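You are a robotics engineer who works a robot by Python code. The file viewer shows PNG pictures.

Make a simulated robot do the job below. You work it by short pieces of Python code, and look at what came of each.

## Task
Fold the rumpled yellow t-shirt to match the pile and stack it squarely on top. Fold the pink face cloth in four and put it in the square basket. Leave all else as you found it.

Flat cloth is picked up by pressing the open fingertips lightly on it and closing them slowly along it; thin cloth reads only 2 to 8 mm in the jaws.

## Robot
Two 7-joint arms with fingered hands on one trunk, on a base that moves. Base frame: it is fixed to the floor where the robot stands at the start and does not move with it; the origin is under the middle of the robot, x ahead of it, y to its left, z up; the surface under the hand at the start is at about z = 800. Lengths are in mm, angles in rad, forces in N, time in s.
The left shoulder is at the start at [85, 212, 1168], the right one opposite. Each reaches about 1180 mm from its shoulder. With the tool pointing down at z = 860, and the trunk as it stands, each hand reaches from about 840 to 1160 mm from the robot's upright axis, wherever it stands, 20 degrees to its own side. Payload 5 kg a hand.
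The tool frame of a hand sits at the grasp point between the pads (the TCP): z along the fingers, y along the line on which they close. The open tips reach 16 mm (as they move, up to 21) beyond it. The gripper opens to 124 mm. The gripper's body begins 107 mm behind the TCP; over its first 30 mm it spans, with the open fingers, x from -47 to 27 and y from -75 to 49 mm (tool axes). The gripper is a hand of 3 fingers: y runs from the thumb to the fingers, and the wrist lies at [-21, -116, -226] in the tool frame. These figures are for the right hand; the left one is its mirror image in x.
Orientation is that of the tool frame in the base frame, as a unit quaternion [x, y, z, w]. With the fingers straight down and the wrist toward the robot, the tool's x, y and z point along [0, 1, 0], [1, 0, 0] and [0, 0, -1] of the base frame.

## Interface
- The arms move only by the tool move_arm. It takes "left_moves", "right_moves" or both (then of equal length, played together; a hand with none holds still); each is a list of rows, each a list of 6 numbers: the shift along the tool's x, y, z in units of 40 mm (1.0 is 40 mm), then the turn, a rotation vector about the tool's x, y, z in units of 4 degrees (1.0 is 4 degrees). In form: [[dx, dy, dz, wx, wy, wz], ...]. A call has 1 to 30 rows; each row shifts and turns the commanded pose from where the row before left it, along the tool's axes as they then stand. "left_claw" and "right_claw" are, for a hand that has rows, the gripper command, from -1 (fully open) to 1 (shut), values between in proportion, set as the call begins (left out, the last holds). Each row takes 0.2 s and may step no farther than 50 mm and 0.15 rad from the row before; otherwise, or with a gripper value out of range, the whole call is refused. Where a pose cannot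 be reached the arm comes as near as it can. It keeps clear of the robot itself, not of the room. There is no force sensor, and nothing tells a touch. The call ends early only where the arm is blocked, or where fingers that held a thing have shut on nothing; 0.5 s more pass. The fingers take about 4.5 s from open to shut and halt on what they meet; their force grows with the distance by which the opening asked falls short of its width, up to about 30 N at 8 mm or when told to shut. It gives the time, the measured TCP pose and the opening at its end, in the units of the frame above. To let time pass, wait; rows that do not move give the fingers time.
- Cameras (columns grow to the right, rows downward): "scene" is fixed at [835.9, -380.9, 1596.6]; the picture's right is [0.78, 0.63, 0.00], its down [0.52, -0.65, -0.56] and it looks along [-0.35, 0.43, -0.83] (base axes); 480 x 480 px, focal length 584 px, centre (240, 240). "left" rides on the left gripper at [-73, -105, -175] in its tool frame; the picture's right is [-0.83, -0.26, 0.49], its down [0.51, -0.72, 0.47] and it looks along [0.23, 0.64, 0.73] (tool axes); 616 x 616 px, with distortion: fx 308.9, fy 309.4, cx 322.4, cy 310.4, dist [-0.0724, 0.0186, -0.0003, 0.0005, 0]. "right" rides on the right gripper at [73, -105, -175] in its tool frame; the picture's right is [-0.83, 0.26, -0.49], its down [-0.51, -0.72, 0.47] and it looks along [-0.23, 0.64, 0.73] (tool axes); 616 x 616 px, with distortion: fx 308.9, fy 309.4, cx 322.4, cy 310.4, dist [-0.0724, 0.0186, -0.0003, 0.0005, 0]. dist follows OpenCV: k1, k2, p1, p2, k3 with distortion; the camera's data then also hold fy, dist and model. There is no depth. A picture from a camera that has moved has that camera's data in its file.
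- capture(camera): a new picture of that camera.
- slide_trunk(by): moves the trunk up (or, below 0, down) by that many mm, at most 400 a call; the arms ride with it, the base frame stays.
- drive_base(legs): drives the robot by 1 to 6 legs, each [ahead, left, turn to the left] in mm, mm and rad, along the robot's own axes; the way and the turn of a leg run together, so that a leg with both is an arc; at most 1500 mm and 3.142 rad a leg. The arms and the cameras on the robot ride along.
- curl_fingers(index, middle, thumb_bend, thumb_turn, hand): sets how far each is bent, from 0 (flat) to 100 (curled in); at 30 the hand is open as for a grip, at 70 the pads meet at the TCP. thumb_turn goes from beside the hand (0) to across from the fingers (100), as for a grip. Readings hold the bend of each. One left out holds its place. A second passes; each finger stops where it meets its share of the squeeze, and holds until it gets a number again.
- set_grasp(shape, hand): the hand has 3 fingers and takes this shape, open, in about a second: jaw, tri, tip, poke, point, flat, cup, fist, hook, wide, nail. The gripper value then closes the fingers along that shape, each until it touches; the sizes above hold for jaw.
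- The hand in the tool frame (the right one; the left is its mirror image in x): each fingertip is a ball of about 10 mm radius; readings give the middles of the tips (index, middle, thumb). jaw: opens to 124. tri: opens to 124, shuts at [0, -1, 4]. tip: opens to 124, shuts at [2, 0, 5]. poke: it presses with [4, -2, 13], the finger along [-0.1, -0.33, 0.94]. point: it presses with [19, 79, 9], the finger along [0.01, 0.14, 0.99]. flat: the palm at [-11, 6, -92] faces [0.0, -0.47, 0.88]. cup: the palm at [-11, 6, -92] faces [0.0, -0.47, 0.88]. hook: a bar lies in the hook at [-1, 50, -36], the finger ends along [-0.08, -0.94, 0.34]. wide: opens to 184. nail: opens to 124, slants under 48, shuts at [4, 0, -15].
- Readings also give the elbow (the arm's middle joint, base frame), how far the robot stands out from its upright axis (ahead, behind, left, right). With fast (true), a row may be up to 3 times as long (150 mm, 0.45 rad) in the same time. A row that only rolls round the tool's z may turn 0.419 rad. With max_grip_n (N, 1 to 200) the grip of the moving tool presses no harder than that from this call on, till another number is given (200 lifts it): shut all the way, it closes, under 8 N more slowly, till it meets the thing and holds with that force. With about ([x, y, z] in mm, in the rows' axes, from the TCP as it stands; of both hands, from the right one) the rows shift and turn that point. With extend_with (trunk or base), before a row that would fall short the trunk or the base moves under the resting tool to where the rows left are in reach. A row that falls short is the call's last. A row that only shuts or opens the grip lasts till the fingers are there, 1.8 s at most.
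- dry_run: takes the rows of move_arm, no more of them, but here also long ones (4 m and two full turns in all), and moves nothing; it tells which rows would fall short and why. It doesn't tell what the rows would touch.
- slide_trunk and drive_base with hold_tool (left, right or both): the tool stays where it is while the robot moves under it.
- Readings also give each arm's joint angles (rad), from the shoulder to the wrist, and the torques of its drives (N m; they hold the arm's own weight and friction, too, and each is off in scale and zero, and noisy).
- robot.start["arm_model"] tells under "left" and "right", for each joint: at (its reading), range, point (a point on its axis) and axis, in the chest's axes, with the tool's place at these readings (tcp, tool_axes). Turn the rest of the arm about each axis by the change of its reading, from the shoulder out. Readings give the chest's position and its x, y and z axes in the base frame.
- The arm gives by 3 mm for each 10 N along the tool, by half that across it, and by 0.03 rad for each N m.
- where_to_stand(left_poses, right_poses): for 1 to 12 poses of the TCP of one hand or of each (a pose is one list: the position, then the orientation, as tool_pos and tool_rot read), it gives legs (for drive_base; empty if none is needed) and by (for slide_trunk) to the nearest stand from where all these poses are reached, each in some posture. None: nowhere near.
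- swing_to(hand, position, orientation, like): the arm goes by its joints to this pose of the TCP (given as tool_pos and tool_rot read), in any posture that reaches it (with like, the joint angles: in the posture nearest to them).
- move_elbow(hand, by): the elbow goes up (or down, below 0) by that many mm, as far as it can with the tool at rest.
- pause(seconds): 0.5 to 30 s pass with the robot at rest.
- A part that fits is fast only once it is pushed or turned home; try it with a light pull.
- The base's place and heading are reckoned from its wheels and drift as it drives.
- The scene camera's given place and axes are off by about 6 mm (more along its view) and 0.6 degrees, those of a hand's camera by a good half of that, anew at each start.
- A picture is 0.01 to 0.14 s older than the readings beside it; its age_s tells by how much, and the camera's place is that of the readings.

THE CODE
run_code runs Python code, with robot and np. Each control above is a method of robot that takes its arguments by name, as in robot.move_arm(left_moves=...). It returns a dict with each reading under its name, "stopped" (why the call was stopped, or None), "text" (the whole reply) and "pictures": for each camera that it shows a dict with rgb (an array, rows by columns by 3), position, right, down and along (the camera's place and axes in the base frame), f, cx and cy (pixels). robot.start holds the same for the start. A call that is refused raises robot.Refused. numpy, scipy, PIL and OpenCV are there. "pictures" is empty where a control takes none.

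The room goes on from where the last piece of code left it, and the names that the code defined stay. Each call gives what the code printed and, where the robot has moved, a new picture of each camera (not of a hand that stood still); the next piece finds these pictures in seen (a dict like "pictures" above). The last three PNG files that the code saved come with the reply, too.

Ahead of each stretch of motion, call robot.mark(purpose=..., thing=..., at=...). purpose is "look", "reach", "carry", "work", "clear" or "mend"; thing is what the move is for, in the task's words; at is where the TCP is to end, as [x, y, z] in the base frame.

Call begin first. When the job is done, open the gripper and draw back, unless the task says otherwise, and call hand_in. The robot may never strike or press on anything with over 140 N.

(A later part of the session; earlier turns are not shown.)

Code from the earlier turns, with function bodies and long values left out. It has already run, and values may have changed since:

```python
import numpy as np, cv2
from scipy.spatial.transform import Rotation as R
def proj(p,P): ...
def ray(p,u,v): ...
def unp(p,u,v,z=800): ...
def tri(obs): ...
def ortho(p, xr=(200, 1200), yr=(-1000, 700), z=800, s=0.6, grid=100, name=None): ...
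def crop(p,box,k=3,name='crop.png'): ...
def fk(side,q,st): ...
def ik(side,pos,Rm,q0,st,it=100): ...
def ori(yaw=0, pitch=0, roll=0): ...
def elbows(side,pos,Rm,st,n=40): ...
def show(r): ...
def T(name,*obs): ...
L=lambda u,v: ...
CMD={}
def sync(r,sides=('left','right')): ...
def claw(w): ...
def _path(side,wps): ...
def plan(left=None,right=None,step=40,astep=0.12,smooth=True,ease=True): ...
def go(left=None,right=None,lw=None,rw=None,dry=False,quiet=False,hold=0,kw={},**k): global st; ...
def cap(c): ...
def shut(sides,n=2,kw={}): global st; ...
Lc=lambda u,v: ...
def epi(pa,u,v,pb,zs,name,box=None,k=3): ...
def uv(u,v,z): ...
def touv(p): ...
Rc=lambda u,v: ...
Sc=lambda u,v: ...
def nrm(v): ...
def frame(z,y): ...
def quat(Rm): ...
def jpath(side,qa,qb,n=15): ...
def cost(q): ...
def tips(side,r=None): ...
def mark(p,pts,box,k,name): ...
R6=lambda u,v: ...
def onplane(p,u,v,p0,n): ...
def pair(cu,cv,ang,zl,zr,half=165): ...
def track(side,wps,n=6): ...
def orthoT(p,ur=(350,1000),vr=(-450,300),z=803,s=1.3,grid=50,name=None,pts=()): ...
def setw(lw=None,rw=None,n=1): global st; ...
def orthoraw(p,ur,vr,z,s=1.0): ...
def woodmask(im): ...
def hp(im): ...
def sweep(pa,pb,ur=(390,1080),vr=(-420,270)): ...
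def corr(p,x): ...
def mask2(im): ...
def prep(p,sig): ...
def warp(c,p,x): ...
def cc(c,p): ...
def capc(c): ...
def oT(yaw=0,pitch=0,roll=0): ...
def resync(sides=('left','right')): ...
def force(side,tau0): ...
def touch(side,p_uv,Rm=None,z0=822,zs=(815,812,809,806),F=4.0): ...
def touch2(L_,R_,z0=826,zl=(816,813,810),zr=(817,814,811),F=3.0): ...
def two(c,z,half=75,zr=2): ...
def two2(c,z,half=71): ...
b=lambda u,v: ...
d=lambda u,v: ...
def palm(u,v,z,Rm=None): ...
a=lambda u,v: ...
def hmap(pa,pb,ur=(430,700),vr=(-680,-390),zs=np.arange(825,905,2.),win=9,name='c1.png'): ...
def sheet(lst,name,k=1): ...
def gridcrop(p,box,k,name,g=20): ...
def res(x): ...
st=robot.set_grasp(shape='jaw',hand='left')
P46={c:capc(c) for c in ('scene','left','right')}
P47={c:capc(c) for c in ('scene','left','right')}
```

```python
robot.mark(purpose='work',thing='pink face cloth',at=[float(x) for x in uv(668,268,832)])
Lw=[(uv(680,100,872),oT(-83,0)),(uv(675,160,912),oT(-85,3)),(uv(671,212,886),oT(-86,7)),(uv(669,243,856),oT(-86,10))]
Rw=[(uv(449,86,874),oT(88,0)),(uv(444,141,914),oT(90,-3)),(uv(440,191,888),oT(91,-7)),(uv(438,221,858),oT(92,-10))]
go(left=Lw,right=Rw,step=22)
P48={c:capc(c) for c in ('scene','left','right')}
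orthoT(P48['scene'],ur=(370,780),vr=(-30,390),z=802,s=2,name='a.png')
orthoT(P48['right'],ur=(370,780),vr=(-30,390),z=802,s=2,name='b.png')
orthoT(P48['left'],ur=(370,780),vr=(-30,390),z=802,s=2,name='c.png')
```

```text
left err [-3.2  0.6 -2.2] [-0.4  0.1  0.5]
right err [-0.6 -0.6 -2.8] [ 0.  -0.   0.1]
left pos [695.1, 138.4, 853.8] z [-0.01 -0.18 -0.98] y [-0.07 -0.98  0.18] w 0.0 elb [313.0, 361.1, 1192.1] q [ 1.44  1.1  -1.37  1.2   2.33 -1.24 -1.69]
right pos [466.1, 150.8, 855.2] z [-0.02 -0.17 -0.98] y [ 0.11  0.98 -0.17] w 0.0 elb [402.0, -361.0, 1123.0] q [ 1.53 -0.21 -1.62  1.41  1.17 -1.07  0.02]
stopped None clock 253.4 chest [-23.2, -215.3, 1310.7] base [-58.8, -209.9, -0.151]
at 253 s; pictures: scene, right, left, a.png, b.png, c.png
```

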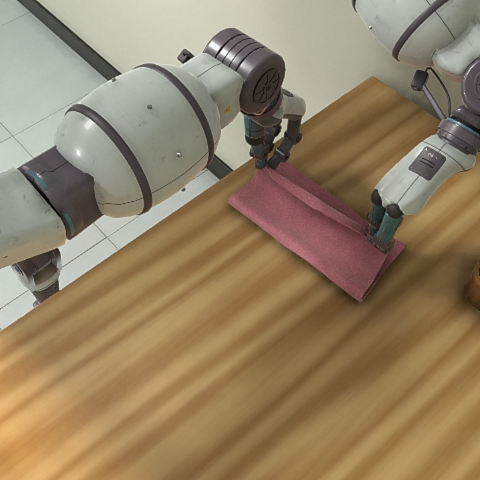

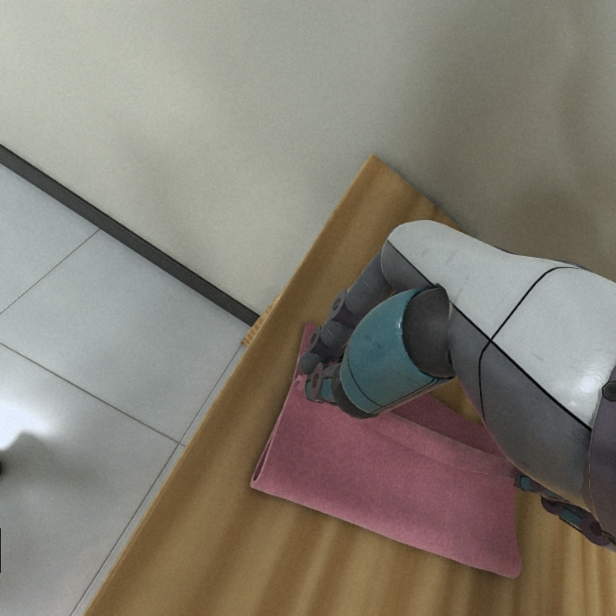

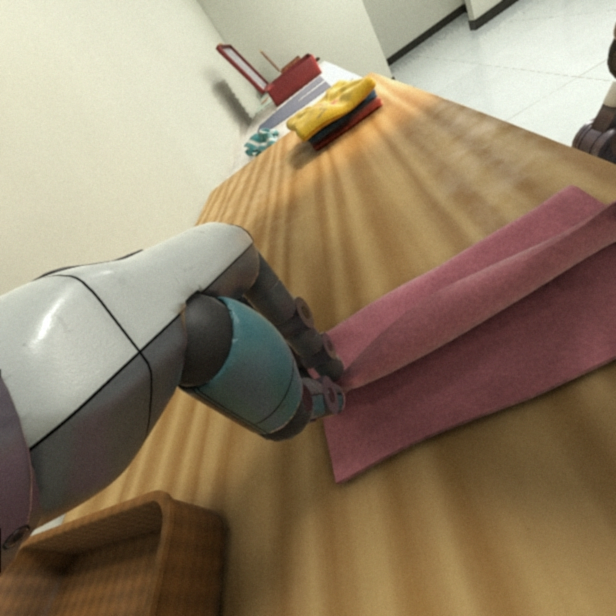

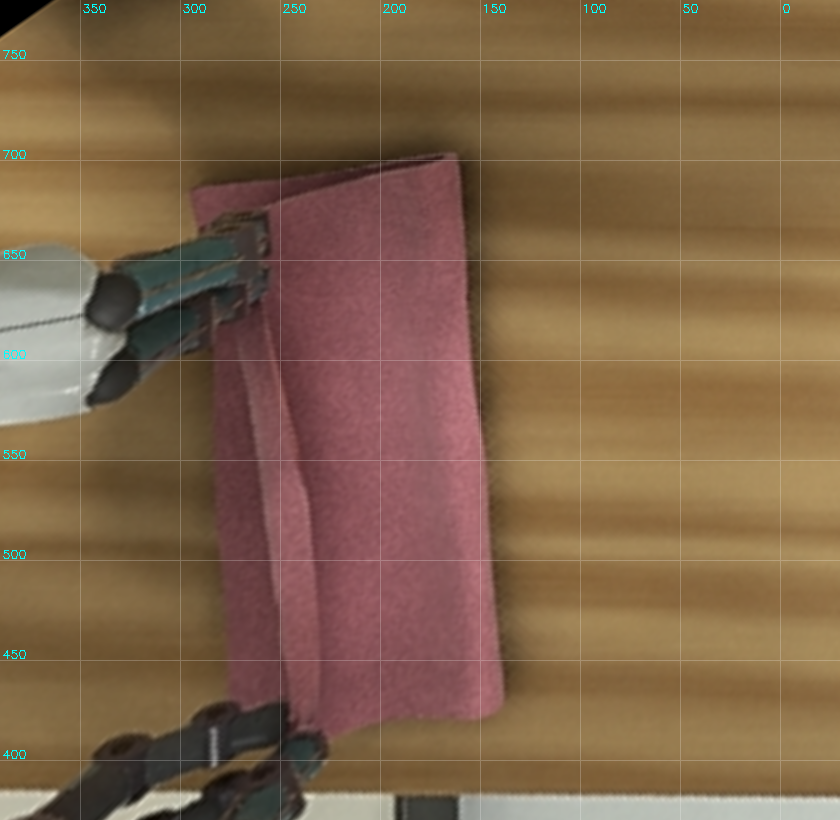

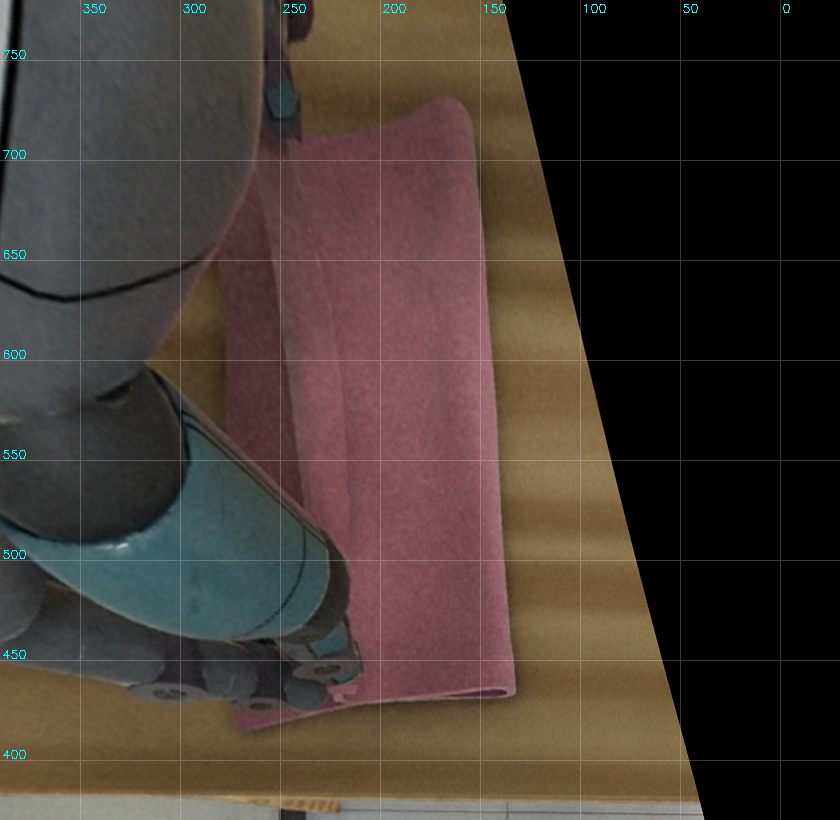

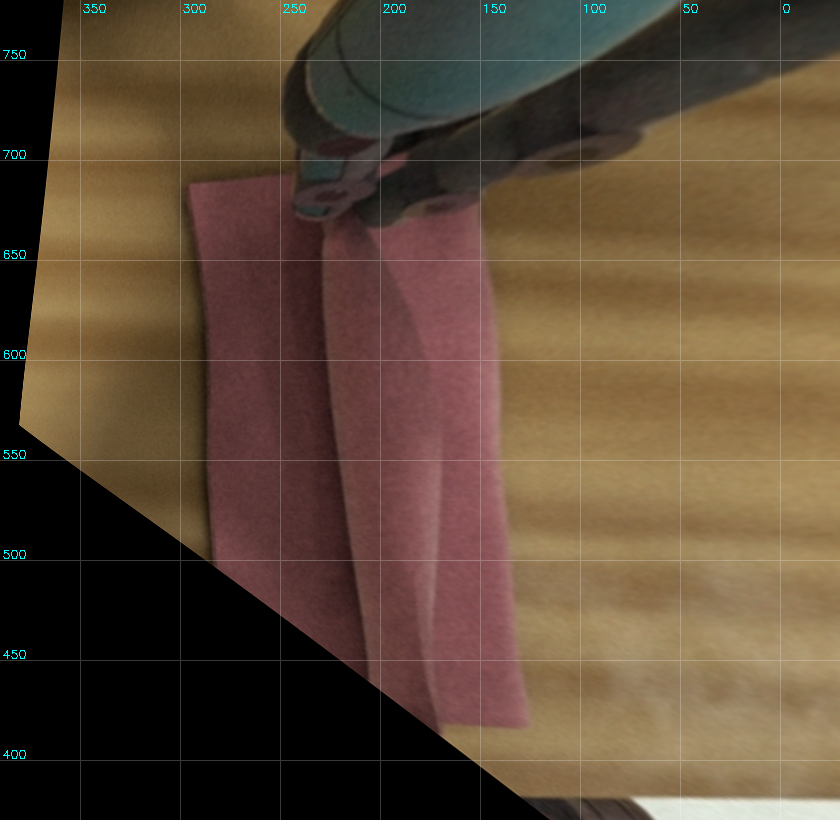

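```python
gridcrop(P48['scene'],(220,140,420,310),5,'a.png')
gridcrop(P48['left'],(290,170,616,490),3,'b.png')
gridcrop(P48['right'],(240,300,560,590),3,'c.png')
for c in P48: print(c,touv(P48[c]['position']).round())
for s in ('left','right'): print(s,[touv(t).round() for t in tips(s)])
```

```text
scene [ 875. -250. 1597.]
left [ 578.  374. 1010.]
right [ 361.  137. 1047.]
left [array([657., 237., 849.]), array([680., 244., 850.]), array([664., 258., 847.])]
right [array([428., 224., 849.]), array([453., 226., 850.]), array([440., 210., 853.])]
at 253 s; pictures: a.png, b.png, c.png
```

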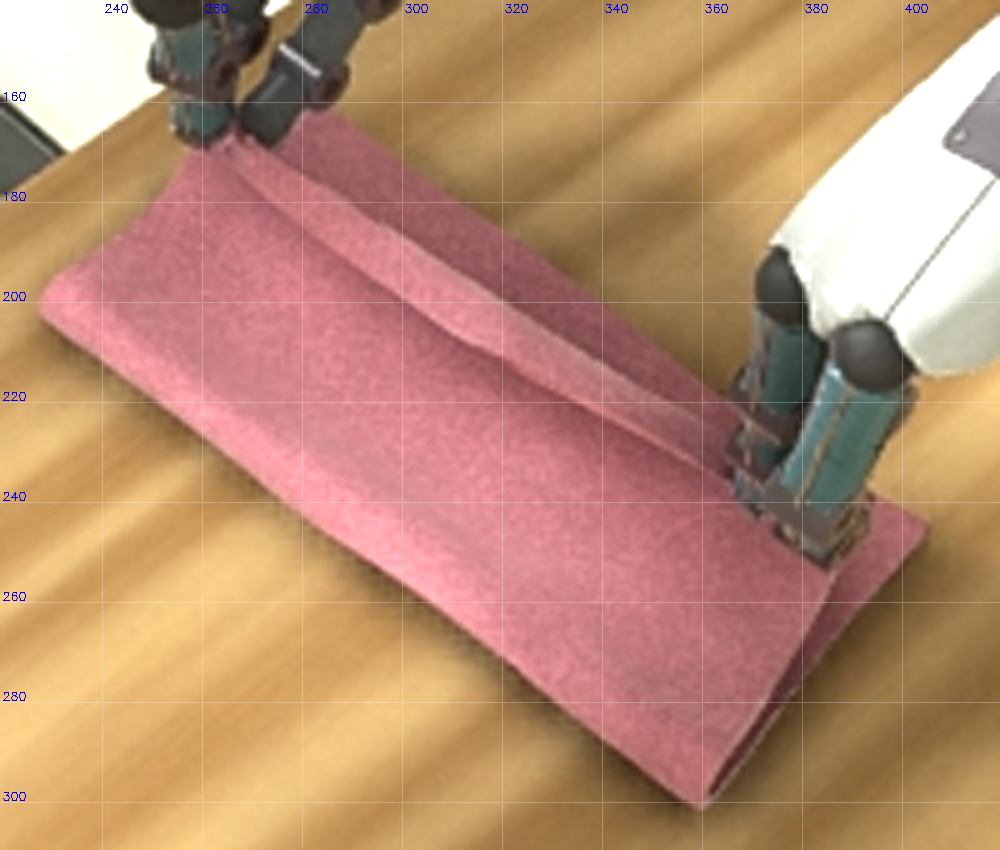

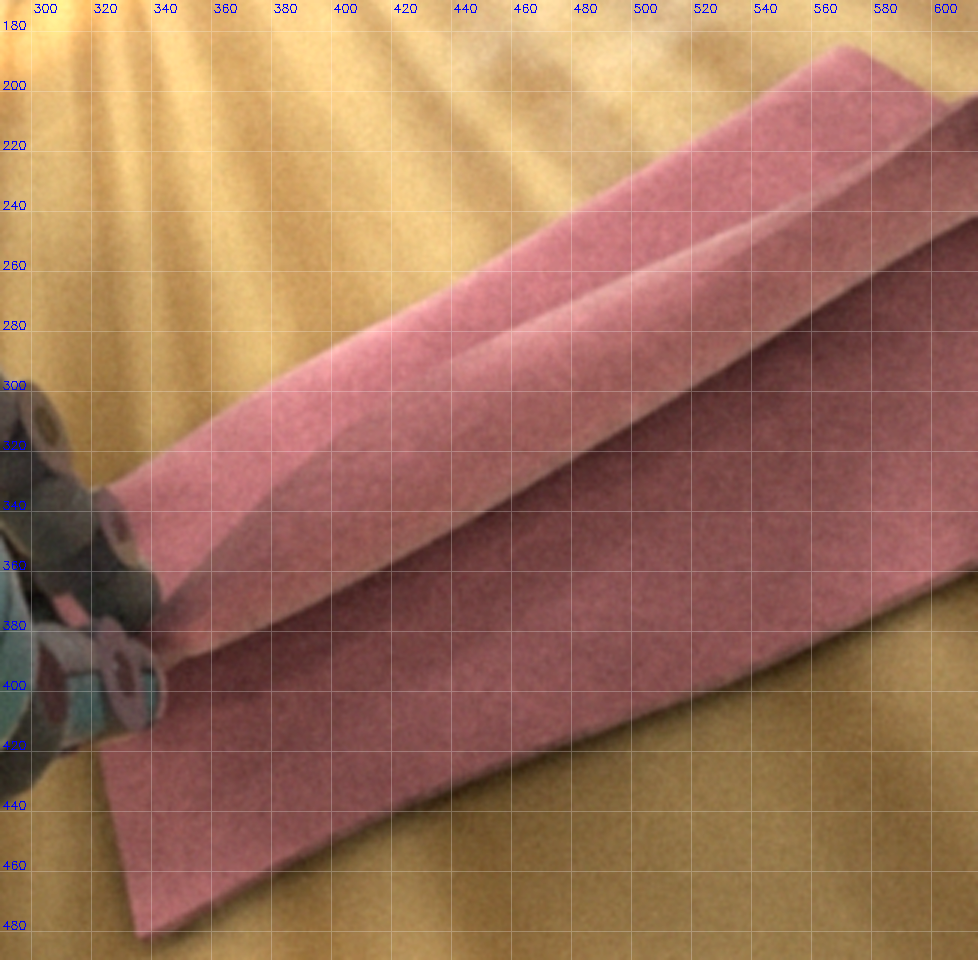

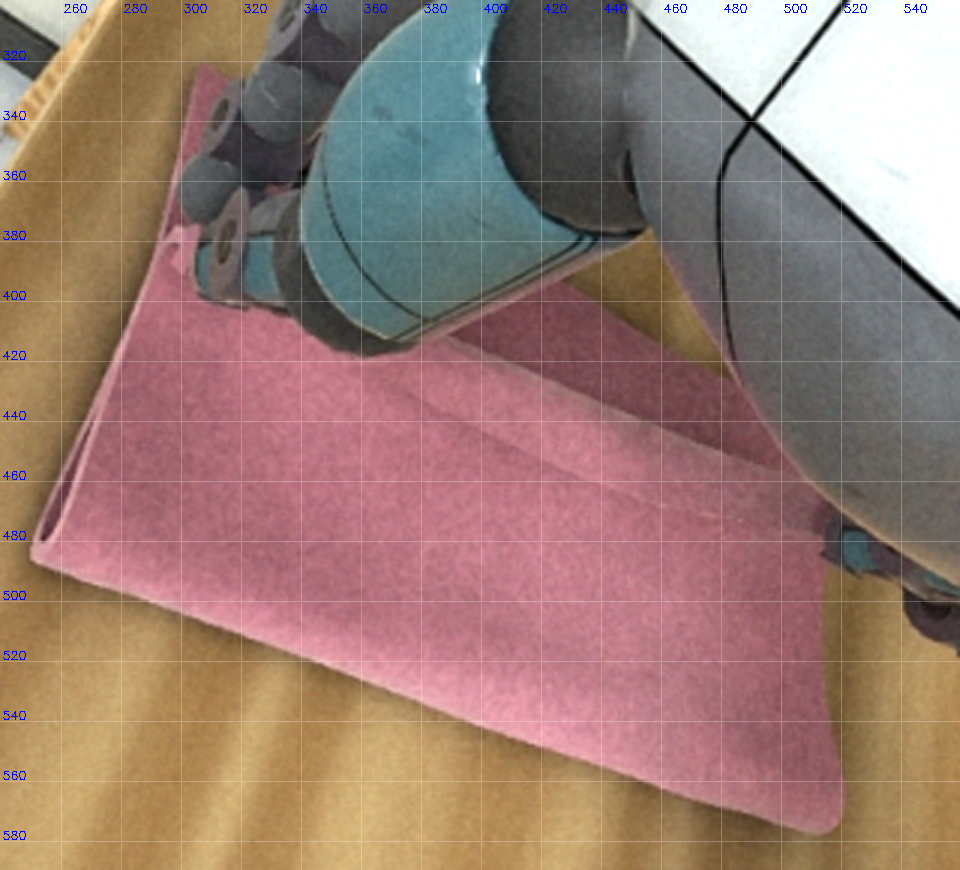

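```python
Lw=[(uv(669,254,834),oT(-86,25))];Rw=[(uv(437,241,836),oT(92,-30))]
track('left',Lw);track('right',Rw)
go(left=Lw,right=Rw,dry=True)
go(left=Lw,right=Rw,step=10,astep=0.09)
P49={c:capc(c) for c in ('scene','left','right')}
gridcrop(P49['scene'],(220,130,430,310),5,'a.png')
orthoT(P49['right'],ur=(370,780),vr=(-30,390),z=802,s=2,name='b.png')
orthoT(P49['left'],ur=(370,780),vr=(-30,390),z=802,s=2,name='c.png')
for s in ('left','right'): print(s,[touv(t).round() for t in tips(s)])
```

```text
left 0 [ 1.34  1.01 -1.29  0.94  2.56 -1.42 -1.91] elbow [ 271.  382. 1153.] wrist [676. 455. 990.]
right no ik 0 0.8333333333333333
4 rows: right hand would fall short: row 4 (row 4: joint 2 at its end (1 is at the shoulder); short by 6.0 mm and 0.052 rad; no clear posture reaches the last pose from here; it does with the base 71.0 mm ahead and 71.0 to the left; it does with the tool turned by [0.209, 0.14, -0.087] rad about the base axes; with extend_with the robot looks for a place from which the rows are in reach)
left fingertips at the last pose, as now bent (base frame): [[688.0, 145.0, 828.0], [711.0, 147.0, 829.0], [697.0, 162.0, 821.0]]
right fingertips at the last pose, as now bent (base frame): [[460.0, 174.0, 826.0], [485.0, 172.0, 827.0], [469.0, 161.0, 834.0]]
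left err [-2.9  0.6 -1.9] [ 0.  -0.1  0.5]
right err [-1.1 -4.7  1.5] [ 3.2 -0.3 -0.2]
left pos [697.1, 149.3, 832.1] z [-0.03 -0.42 -0.91] y [-0.07 -0.9   0.42] w 0.0 elb [322.1, 339.1, 1151.9] q [ 1.33  1.02 -1.29  0.96  2.56 -1.4  -1.91]
right pos [467.6, 166.6, 837.5] z [-0.06 -0.45 -0.89] y [ 0.11  0.89 -0.45] w 0.0 elb [373.2, -264.9, 1115.0] q [ 1.48 -0.41 -1.57  1.12  1.13 -1.37 -0.07]
stopped None clock 258.0 chest [-23.0, -215.1, 1309.7] base [-58.9, -210.0, -0.151]
left [array([657., 247., 829.]), array([680., 254., 829.]), array([664., 267., 822.])]
right [array([428., 237., 832.]), array([452., 240., 831.]), array([439., 226., 838.])]
at 258 s; pictures: scene, right, left, a.png, b.png, c.png
```

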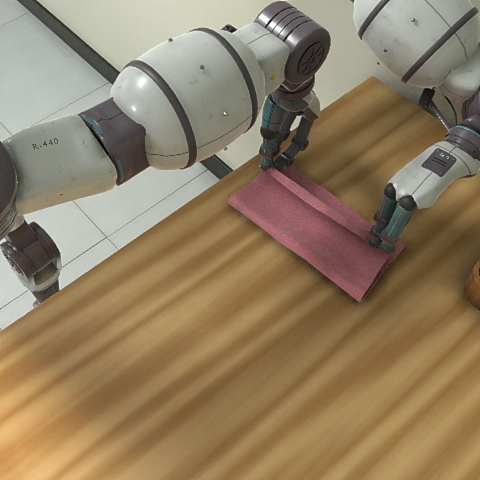

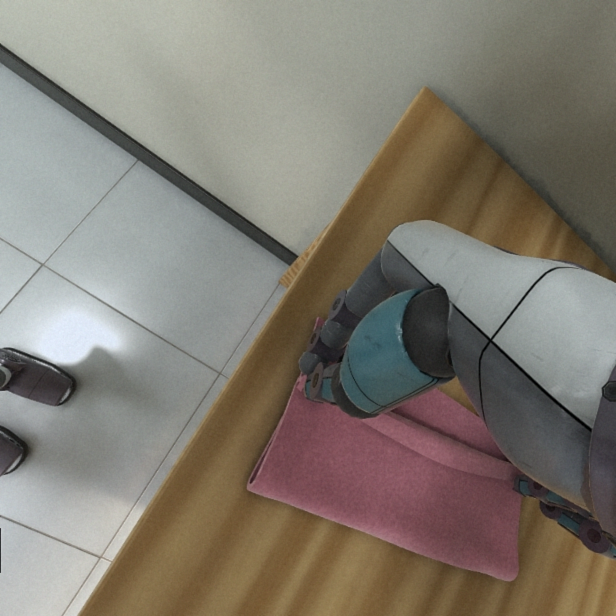

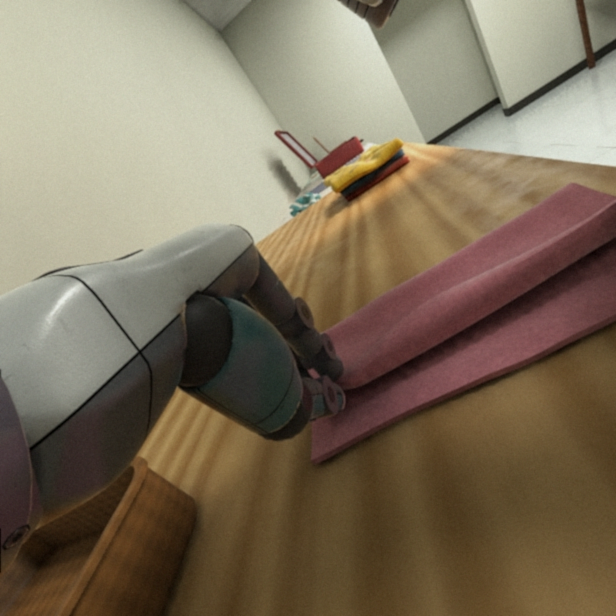

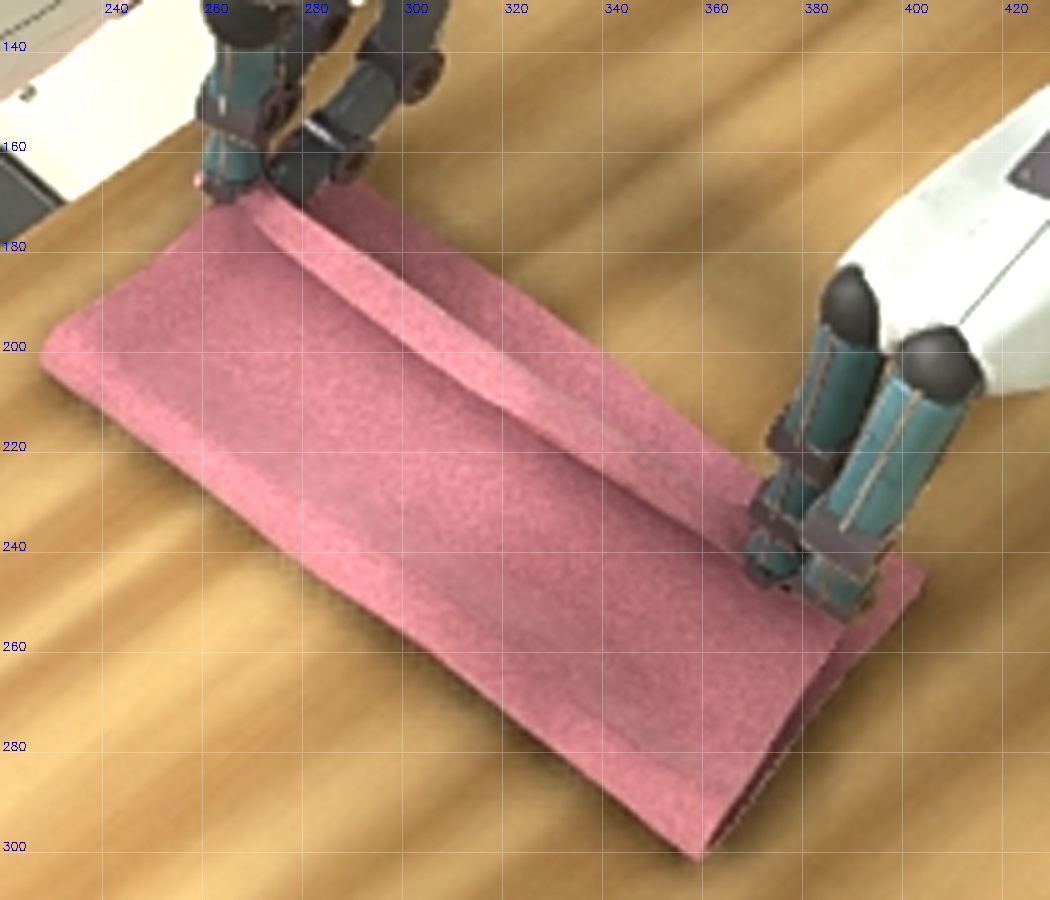

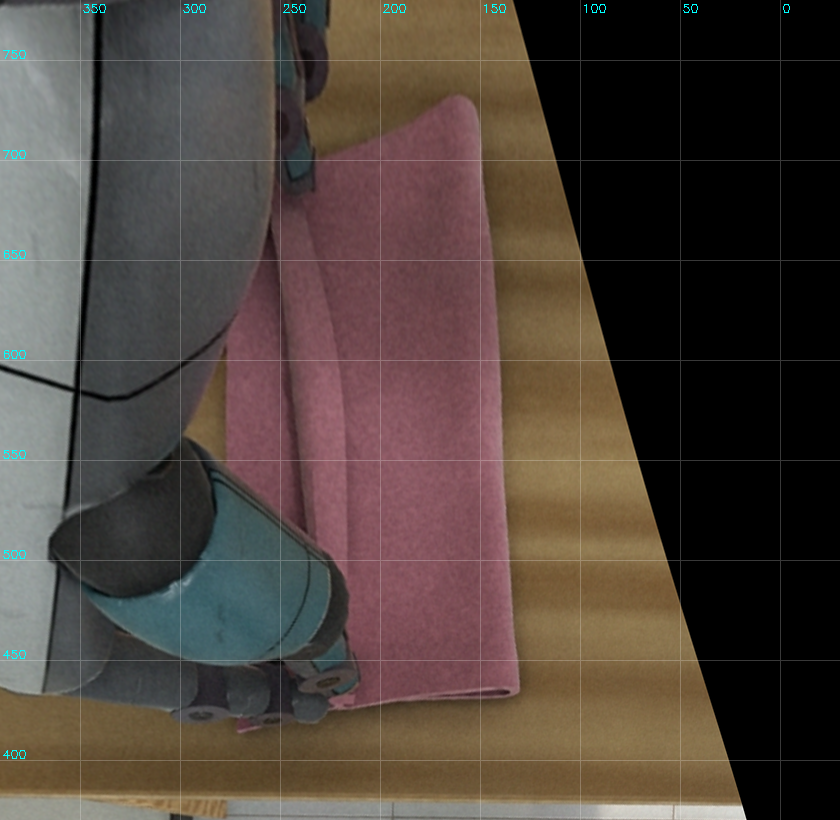

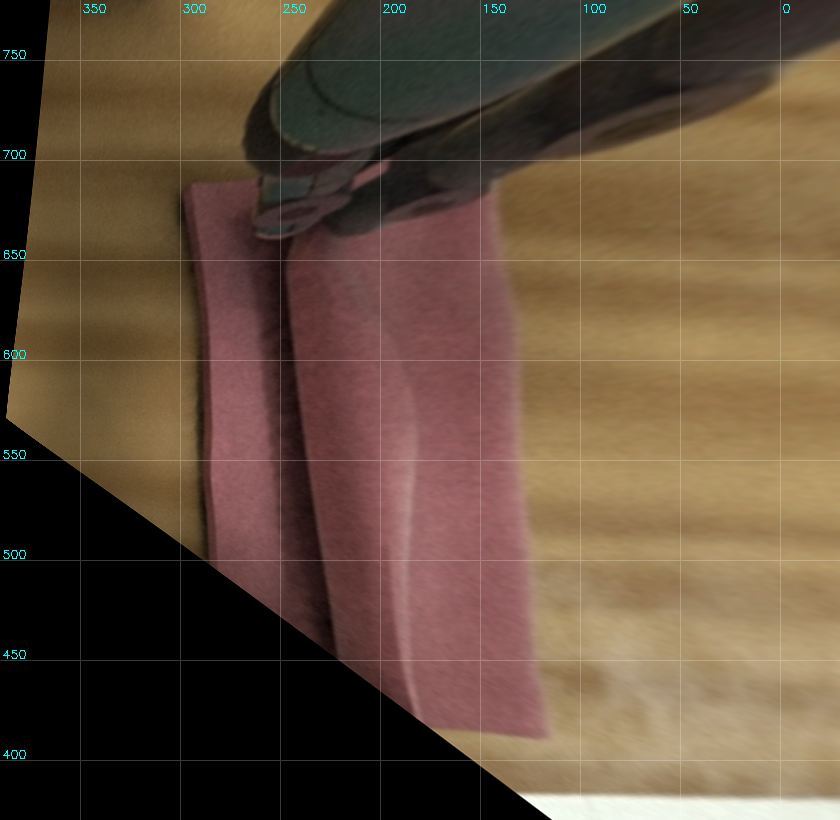

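```python
resync(['right']);CMD['right']=(CMD['right'][0],R.from_quat(st['right_tool_rot']).as_matrix())
go(left=[(uv(669,254,834),oT(-86,23))],right=[(uv(436,245,833),oT(88,-20))],step=10)
robot.mark(purpose='clear',thing='pink face cloth',at=[float(x) for x in uv(669,262,900)])
setw(lw=30,rw=34)
for s in ('left','right'): print(s,[touv(t).round() for t in tips(s)])
go(left=[(uv(669,260,862),oT(-86,18)),(uv(665,262,905),oT(-80,8))],right=[(uv(436,250,862),oT(88,-14)),(uv(438,240,910),oT(85,-4))],lw=40,rw=40,step=15)
P50={c:capc(c) for c in ('scene','left','right')}
gridcrop(P50['scene'],(220,130,430,310),5,'a.png')
orthoT(P50['right'],ur=(370,780),vr=(-30,390),z=805,s=2,name='b.png')
orthoT(P50['left'],ur=(370,780),vr=(-30,390),z=805,s=2,name='c.png')
```

```text
left err [-3.   0.1 -2.2] [-0.3 -0.   0.5]
right err [ 0.5  0.3 -0.6] [ 0.3 -0.2  0.1]
left pos [697.0, 148.8, 831.8] z [-0.03 -0.39 -0.92] y [-0.07 -0.92  0.4 ] w 0.0 elb [320.8, 342.0, 1155.0] q [ 1.34  1.03 -1.3   0.98  2.54 -1.38 -1.89]
right pos [468.8, 175.7, 832.4] z [-0.06 -0.33 -0.94] y [ 0.18  0.93 -0.34] w 0.0 elb [373.9, -289.9, 1097.0] q [ 1.44 -0.35 -1.55  1.2   1.07 -1.28  0.01]
stopped None clock 258.9 chest [-22.8, -215.1, 1309.7] base [-58.9, -210.0, -0.151]
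left [array([660., 228., 837.]), array([683., 231., 838.]), array([665., 277., 818.])]
right [array([429., 270., 819.]), array([453., 268., 820.]), array([436., 218., 840.])]
left err [-2.9  0.9 -2.2] [-0.4  0.1  0.2]
right err [ 0.  -0.6 -0.8] [ 0.3 -0.3  0.1]
left pos [694.4, 158.1, 902.8] z [ 0.   -0.15 -0.99] y [ 0.02 -0.99  0.15] w 39.9 elb [288.9, 384.0, 1215.0] q [ 1.48  1.18 -1.34  1.29  2.28 -1.2  -1.54]
right pos [469.6, 169.6, 909.2] z [-0.01 -0.06 -1.  ] y [ 0.24  0.97 -0.06] w 40.3 elb [396.8, -370.0, 1107.8] q [ 1.49 -0.19 -1.5   1.5   1.03 -1.11  0.18]
stopped None clock 261.9 chest [-23.3, -215.3, 1310.6] base [-58.9, -209.9, -0.151]
at 262 s; pictures: scene, right, left, a.png, b.png, c.png
```

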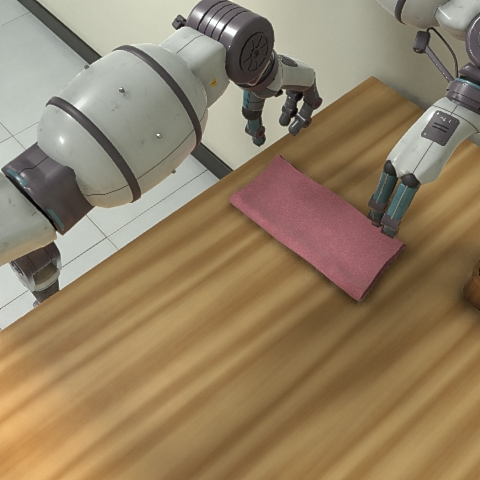

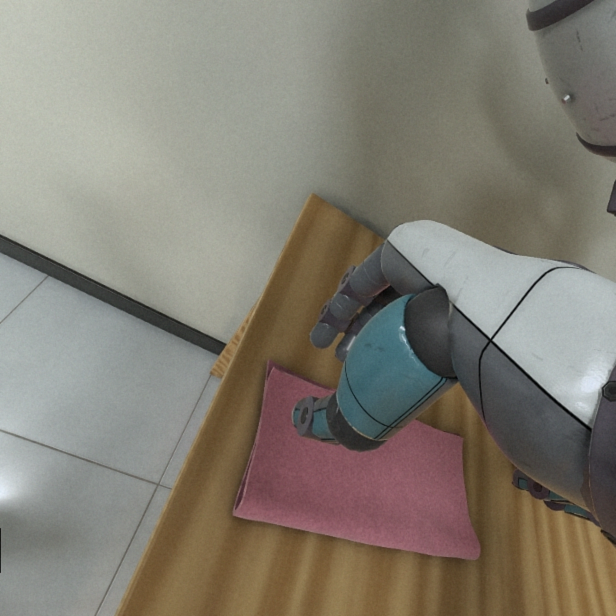

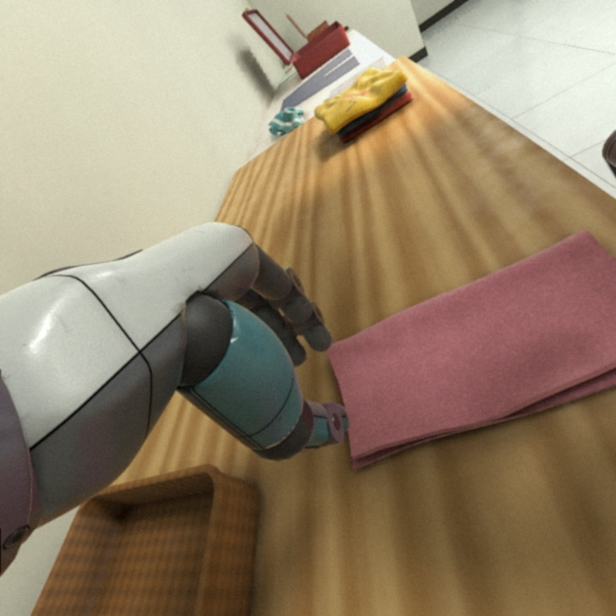

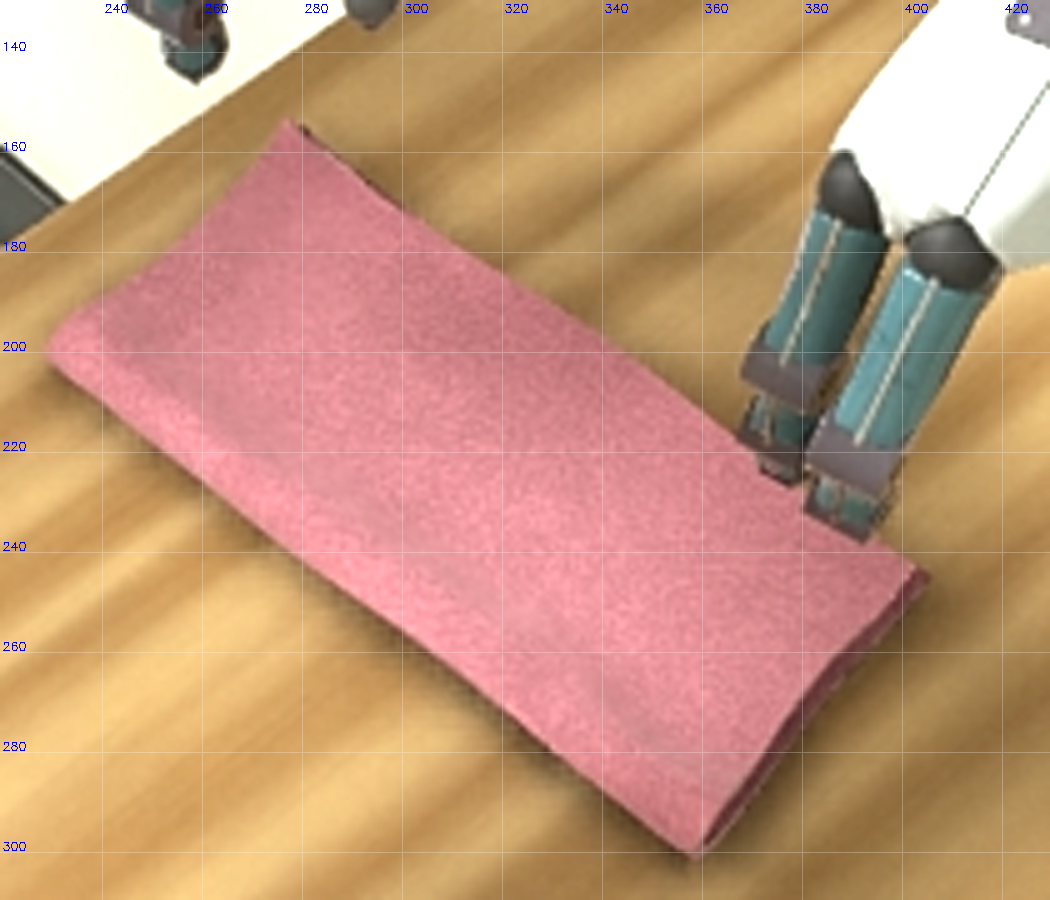

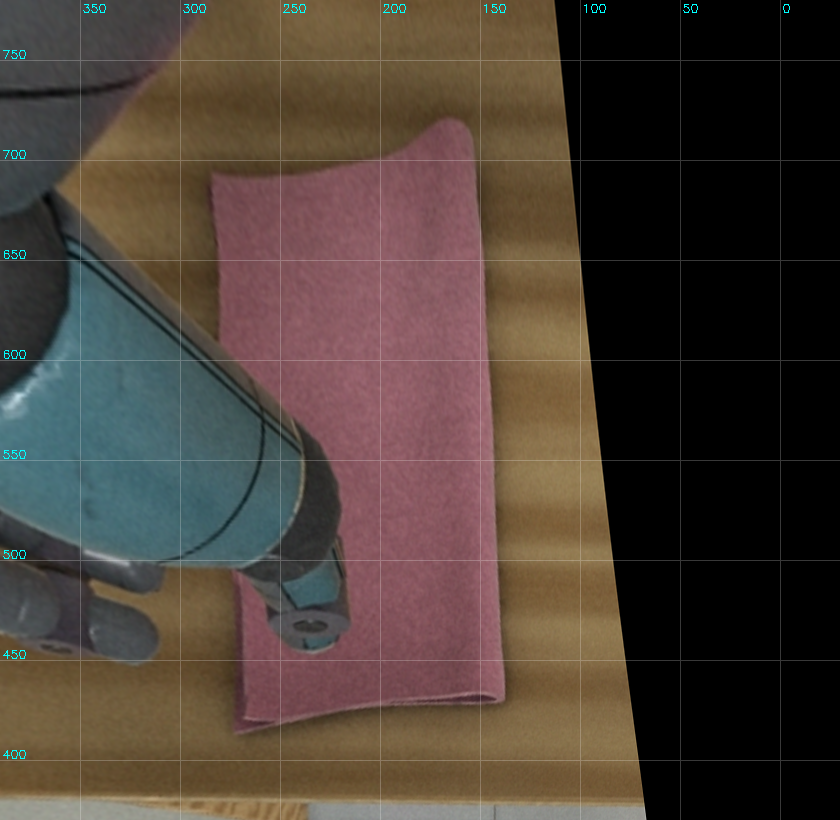

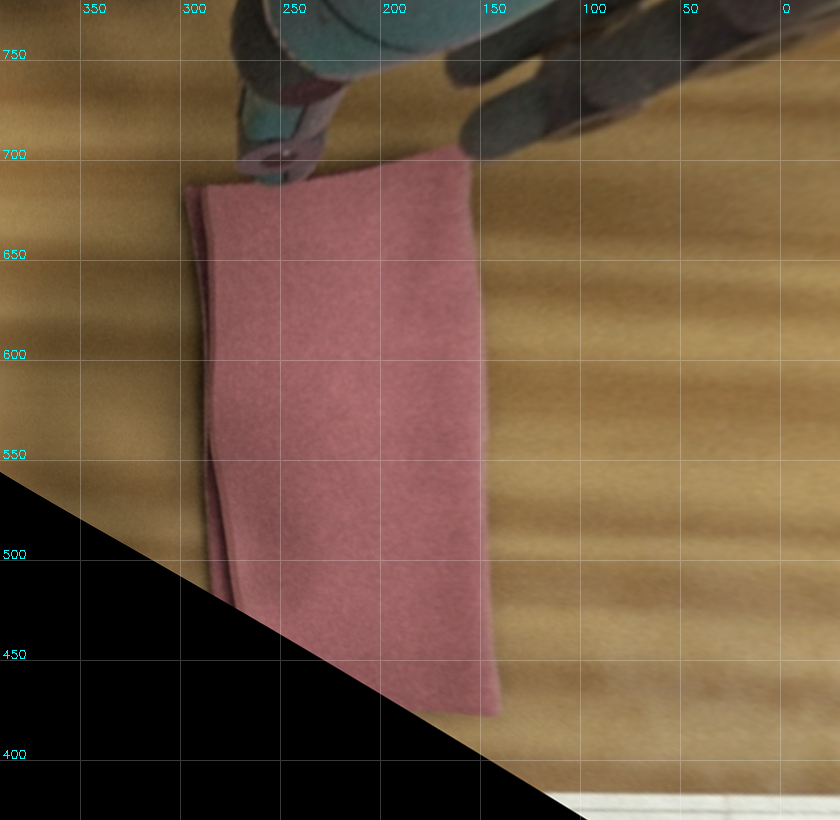

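```python
def fakecam(side,pos,Rm):
    p=dict(P50[side]);R0=R.from_quat(st[side+'_tool_rot']).as_matrix();p0=np.array(st[side+'_tool_pos'])
    D=Rm@R0.T
    p['position']=pos+D@(p['position']-p0)
    for k in ('right','down','along'): p[k]=D@p[k]
    return p
for yaw in (20,30,40):
    pc=fakecam('right',uv(500,-130,930),oT(yaw,0))
    print(yaw,[proj(pc,uv(*x)).round() for x in [(425,208,805),(560,215,805),(700,225,805),(560,215,930),(910,395,810)]])
Lw=[(uv(560,240,900),oT(-38,3)),(uv(440,216,850),oT(4,2))]
Rw=[(uv(460,50,935),oT(60,0)),(uv(500,-130,930),oT(25,0))]
track('left',Lw+[(uv(440,216,815),oT(4,2)),(uv(550,222,915),oT(4,-8)),(uv(660,230,838),oT(4,-25)),(uv(575,220,815),oT(4,2)),(uv(650,240,1000),oT(2,5)),(uv(955,395,1000),oT(0,20)),(uv(955,395,945),oT(0,20)),(uv(860,395,835),oT(0,0))])
track('right',Rw)
go(left=Lw,right=Rw,dry=True)
```

```text
20 [array([-35., 191.]), array([108., 160.]), array([197., 139.]), array([107.,  46.]), array([227.,  66.])]
30 [array([ 36., 172.]), array([160., 160.]), array([242., 151.]), array([174.,  61.]), array([281.,  92.])]
40 [array([ 96., 163.]), array([205., 165.]), array([282., 167.]), array([231.,  78.]), array([327., 119.])]
left 0 [ 1.45  1.52 -1.47  1.92  1.71 -0.55 -0.44] elbow [  83.  471. 1279.] wrist [ 473.  335. 1119.]
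left 1 [ 1.37  1.65 -1.68  2.32  0.32 -0.74  1.37] elbow [  27.  475. 1301.] wrist [ 315.  229. 1071.]
left 2 [ 1.34  1.6  -1.72  2.27  0.21 -0.73  1.45] elbow [  45.  475. 1287.] wrist [ 315.  229. 1036.]
left 3 [ 1.55  1.47 -1.51  2.1   0.97 -0.96  0.9 ] elbow [ 107.  468. 1275.] wrist [ 465.  238. 1154.]
left 4 [ 1.57  1.12 -1.53  1.57  1.29 -1.11  0.58] elbow [ 256.  410. 1220.] wrist [ 649.  251. 1091.]
left 5 [ 1.35  1.4  -1.56  2.02  0.5  -0.73  1.22] elbow [ 129.  460. 1240.] wrist [ 450.  233. 1036.]
left 6 [ 1.61  1.43 -1.42  2.    0.94 -0.87  0.83] elbow [ 128.  464. 1277.] wrist [ 514.  257. 1215.]
left 7 [ 1.65  0.93 -1.35  0.89  1.54 -0.47 -0.11] elbow [ 333.  358. 1225.] wrist [ 769.  416. 1172.]
left 8 [ 1.58  0.89 -1.33  0.83  1.61 -0.41 -0.2 ] elbow [ 339.  346. 1199.] wrist [ 769.  416. 1117.]
left 9 [ 1.55  0.93 -1.44  0.87  1.57 -0.64 -0.09] elbow [ 324.  356. 1188.] wrist [ 744.  416. 1061.]
right 0 [ 1.45  0.22 -1.44  2.01  0.74 -1.27  0.69] elbow [ 450. -496. 1085.] wrist [ 421.  -61. 1160.]
right 1 [ 1.35  0.51 -1.36  2.24  0.52 -1.53  1.13] elbow [ 394. -633. 1070.] wrist [ 404. -198. 1155.]
14 rows: every row is in reach
left fingertips at the last pose, as now bent (base frame): [[495.0, 135.0, 844.0], [497.0, 159.0, 844.0], [434.0, 148.0, 843.0]]
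right fingertips at the last pose, as now bent (base frame): [[501.0, -189.0, 924.0], [508.0, -212.0, 924.0], [446.0, -214.0, 926.0]]
at 262 s; pictures: scene
```

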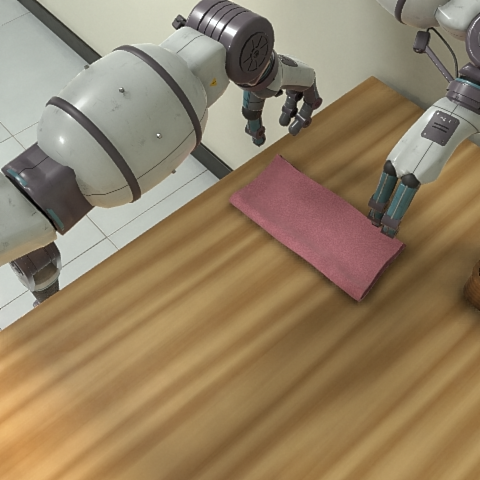

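```python
robot.mark(purpose='reach',thing='pink face cloth',at=[float(x) for x in uv(440,216,816)])
Lw=[(uv(560,240,895),oT(-38,3)),(uv(441,216,842),oT(4,2))]
Rw=[(uv(460,55,930),oT(62,0)),(uv(490,-110,930),oT(42,0))]
go(left=Lw,right=Rw,lw=38)
P51={c:capc(c) for c in ('scene','left','right')}
print([touv(t).round() for t in tips('left')])
orthoT(P51['left'],ur=(370,780),vr=(-30,390),z=804,s=2,name='c.png',pts=[touv(t) for t in tips('left')])
```

```text
left err [-2.6 -0.2 -2.4] [-0.2  0.1  0.2]
right err [ 0.4  0.2 -1.8] [0.1 0.1 0.2]
left pos [466.3, 145.8, 839.6] z [ 0.03 -0.01 -1.  ] y [ 1.   -0.08  0.03] w 39.3 elb [104.1, 464.9, 1298.1] q [ 1.32  1.64 -1.66  2.31  0.28 -0.74  1.41]
right pos [467.8, -183.5, 928.2] z [-0.  0. -1.] y [ 0.84  0.55 -0.  ] w 40.3 elb [300.1, -697.1, 1093.0] q [ 1.41  0.54 -1.41  2.22  0.65 -1.32  0.89]
stopped None clock 265.3 chest [-22.8, -215.1, 1310.1] base [-58.8, -209.9, -0.151]
[array([468., 209., 835.]), array([466., 233., 837.]), array([408., 213., 834.])]
at 265 s; pictures: scene, right, left, c.png
```

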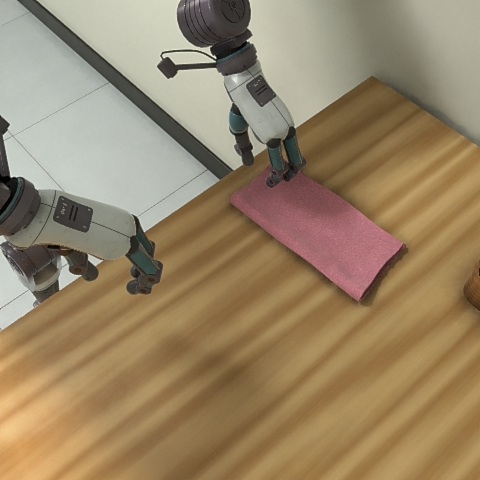

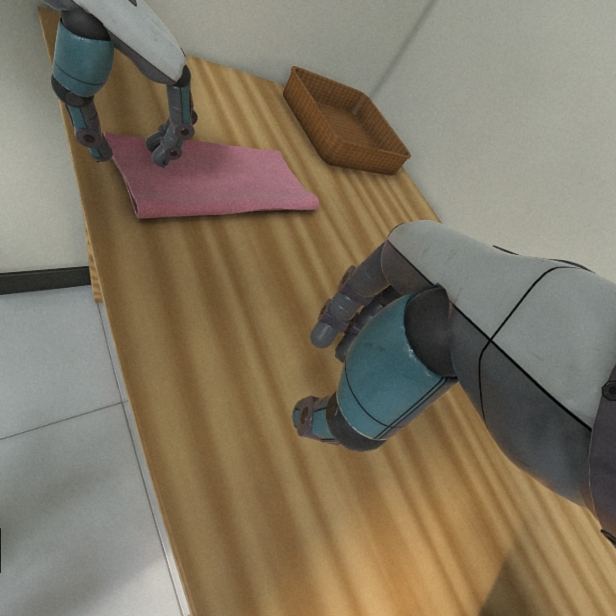

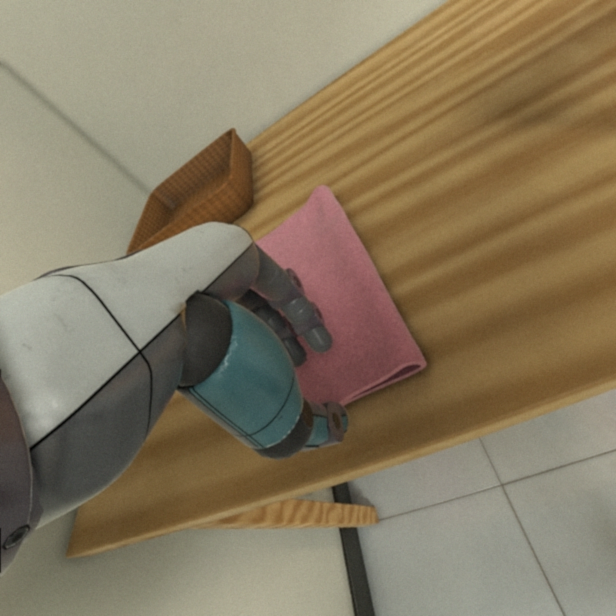

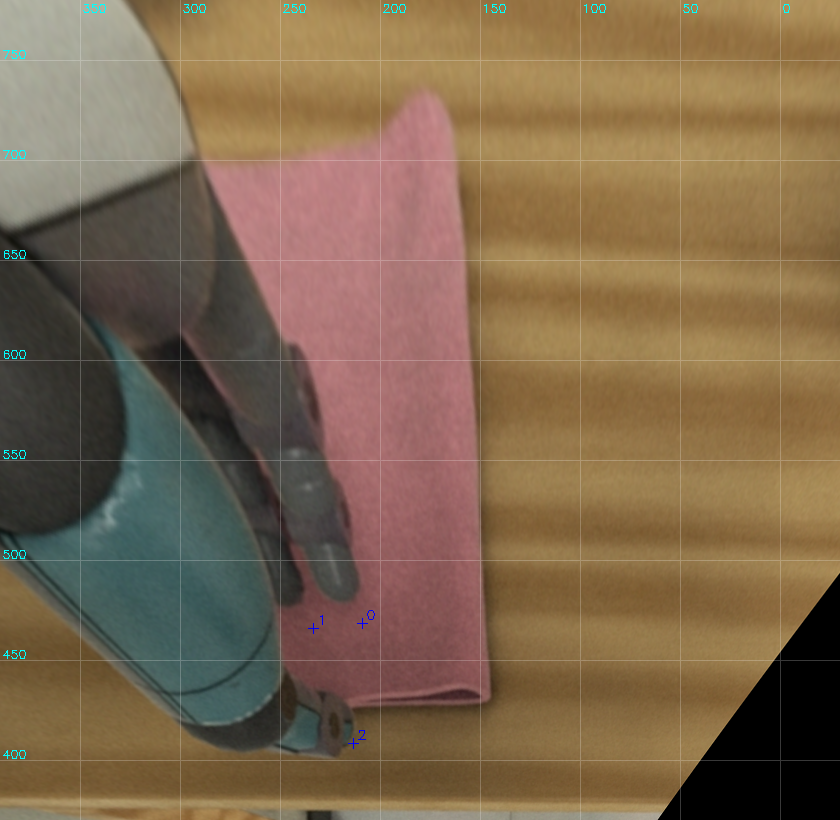

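```python
go(left=[uv(445,216,830)],quiet=True)
touch2((445,216),None,zl=(821,818,815,813))
print([touv(t).round() for t in tips('left')],touv(CMD['left'][0]))
```

```text
left 821 [442.6 214.9 818.5] -0.4 [ 1.6 -0.2 -0.5]
left 818 [442.6 214.9 816.6] 0.7 [ 1.4 -0.4 -0.2]
left 815 [442.8 215.  815.9] 3.0 [2.5 0.5 6.3]
[array([471., 210., 812.]), array([470., 232., 811.]), array([412., 213., 810.])] [445. 216. 815.]
at 268 s; pictures: scene, left
```

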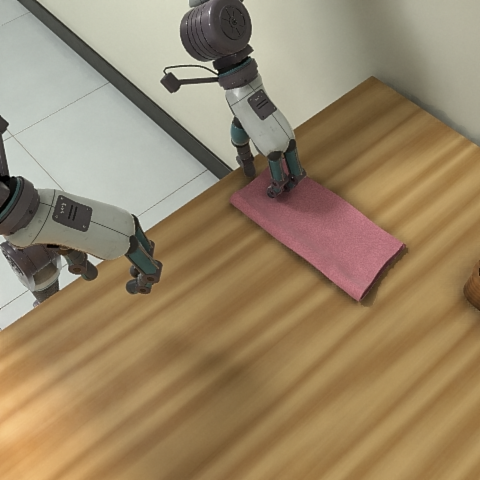

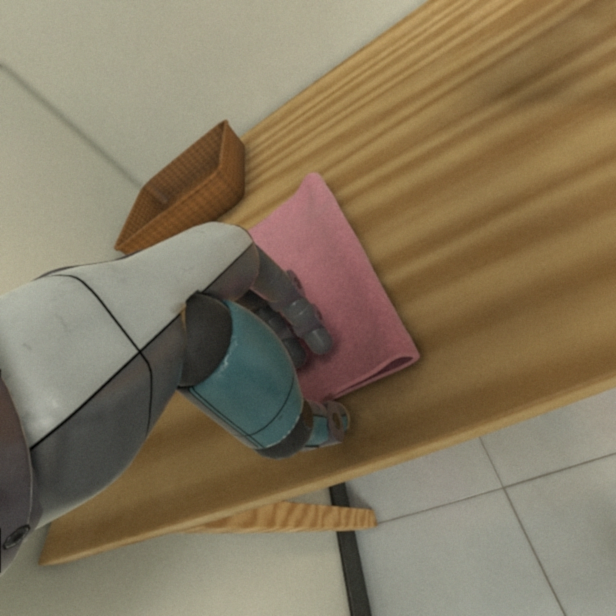

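```python
robot.mark(purpose='work',thing='pink face cloth',at=[float(x) for x in uv(668,230,840)])
go(left=[uv(445,216,815)],lw=0,hold=8,quiet=True)
print(st['left_gripper_width'],st['left_fingertips'])
go(left=[uv(448,216,830),(uv(472,218,858),oT(4,0))],step=14)
P52={c:capc(c) for c in ('scene','left','right')}
gridcrop(P52['scene'],(200,120,420,320),4,'a.png')
gridcrop(P52['right'],(60,60,330,250),4,'b.png')
gridcrop(P52['left'],(230,160,470,480),3,'c.png')
```

```text
0.7 [[-6.6, 10.4, 4.8], [14.5, 10.4, 4.9], [1.7, -9.6, 2.8]]
left err [-2.4 -0.3 -1.9] [-0.2  0.   0. ]
left pos [497.4, 142.9, 856.1] z [-0. -0. -1.] y [ 1.   -0.08  0.  ] w 0.3 elb [120.0, 462.1, 1291.0] q [ 1.34  1.6  -1.57  2.26  0.48 -0.76  1.26]
right pos [467.5, -183.5, 928.9] z [ 0.  0. -1.] y [0.84 0.55 0.  ] w 40.3 elb [300.0, -696.1, 1093.1] q [ 1.41  0.54 -1.41  2.22  0.65 -1.32  0.89]
stopped None clock 272.7 chest [-23.0, -215.2, 1310.1] base [-58.8, -209.9, -0.151]
at 273 s; pictures: scene, left, a.png, b.png, c.png
```

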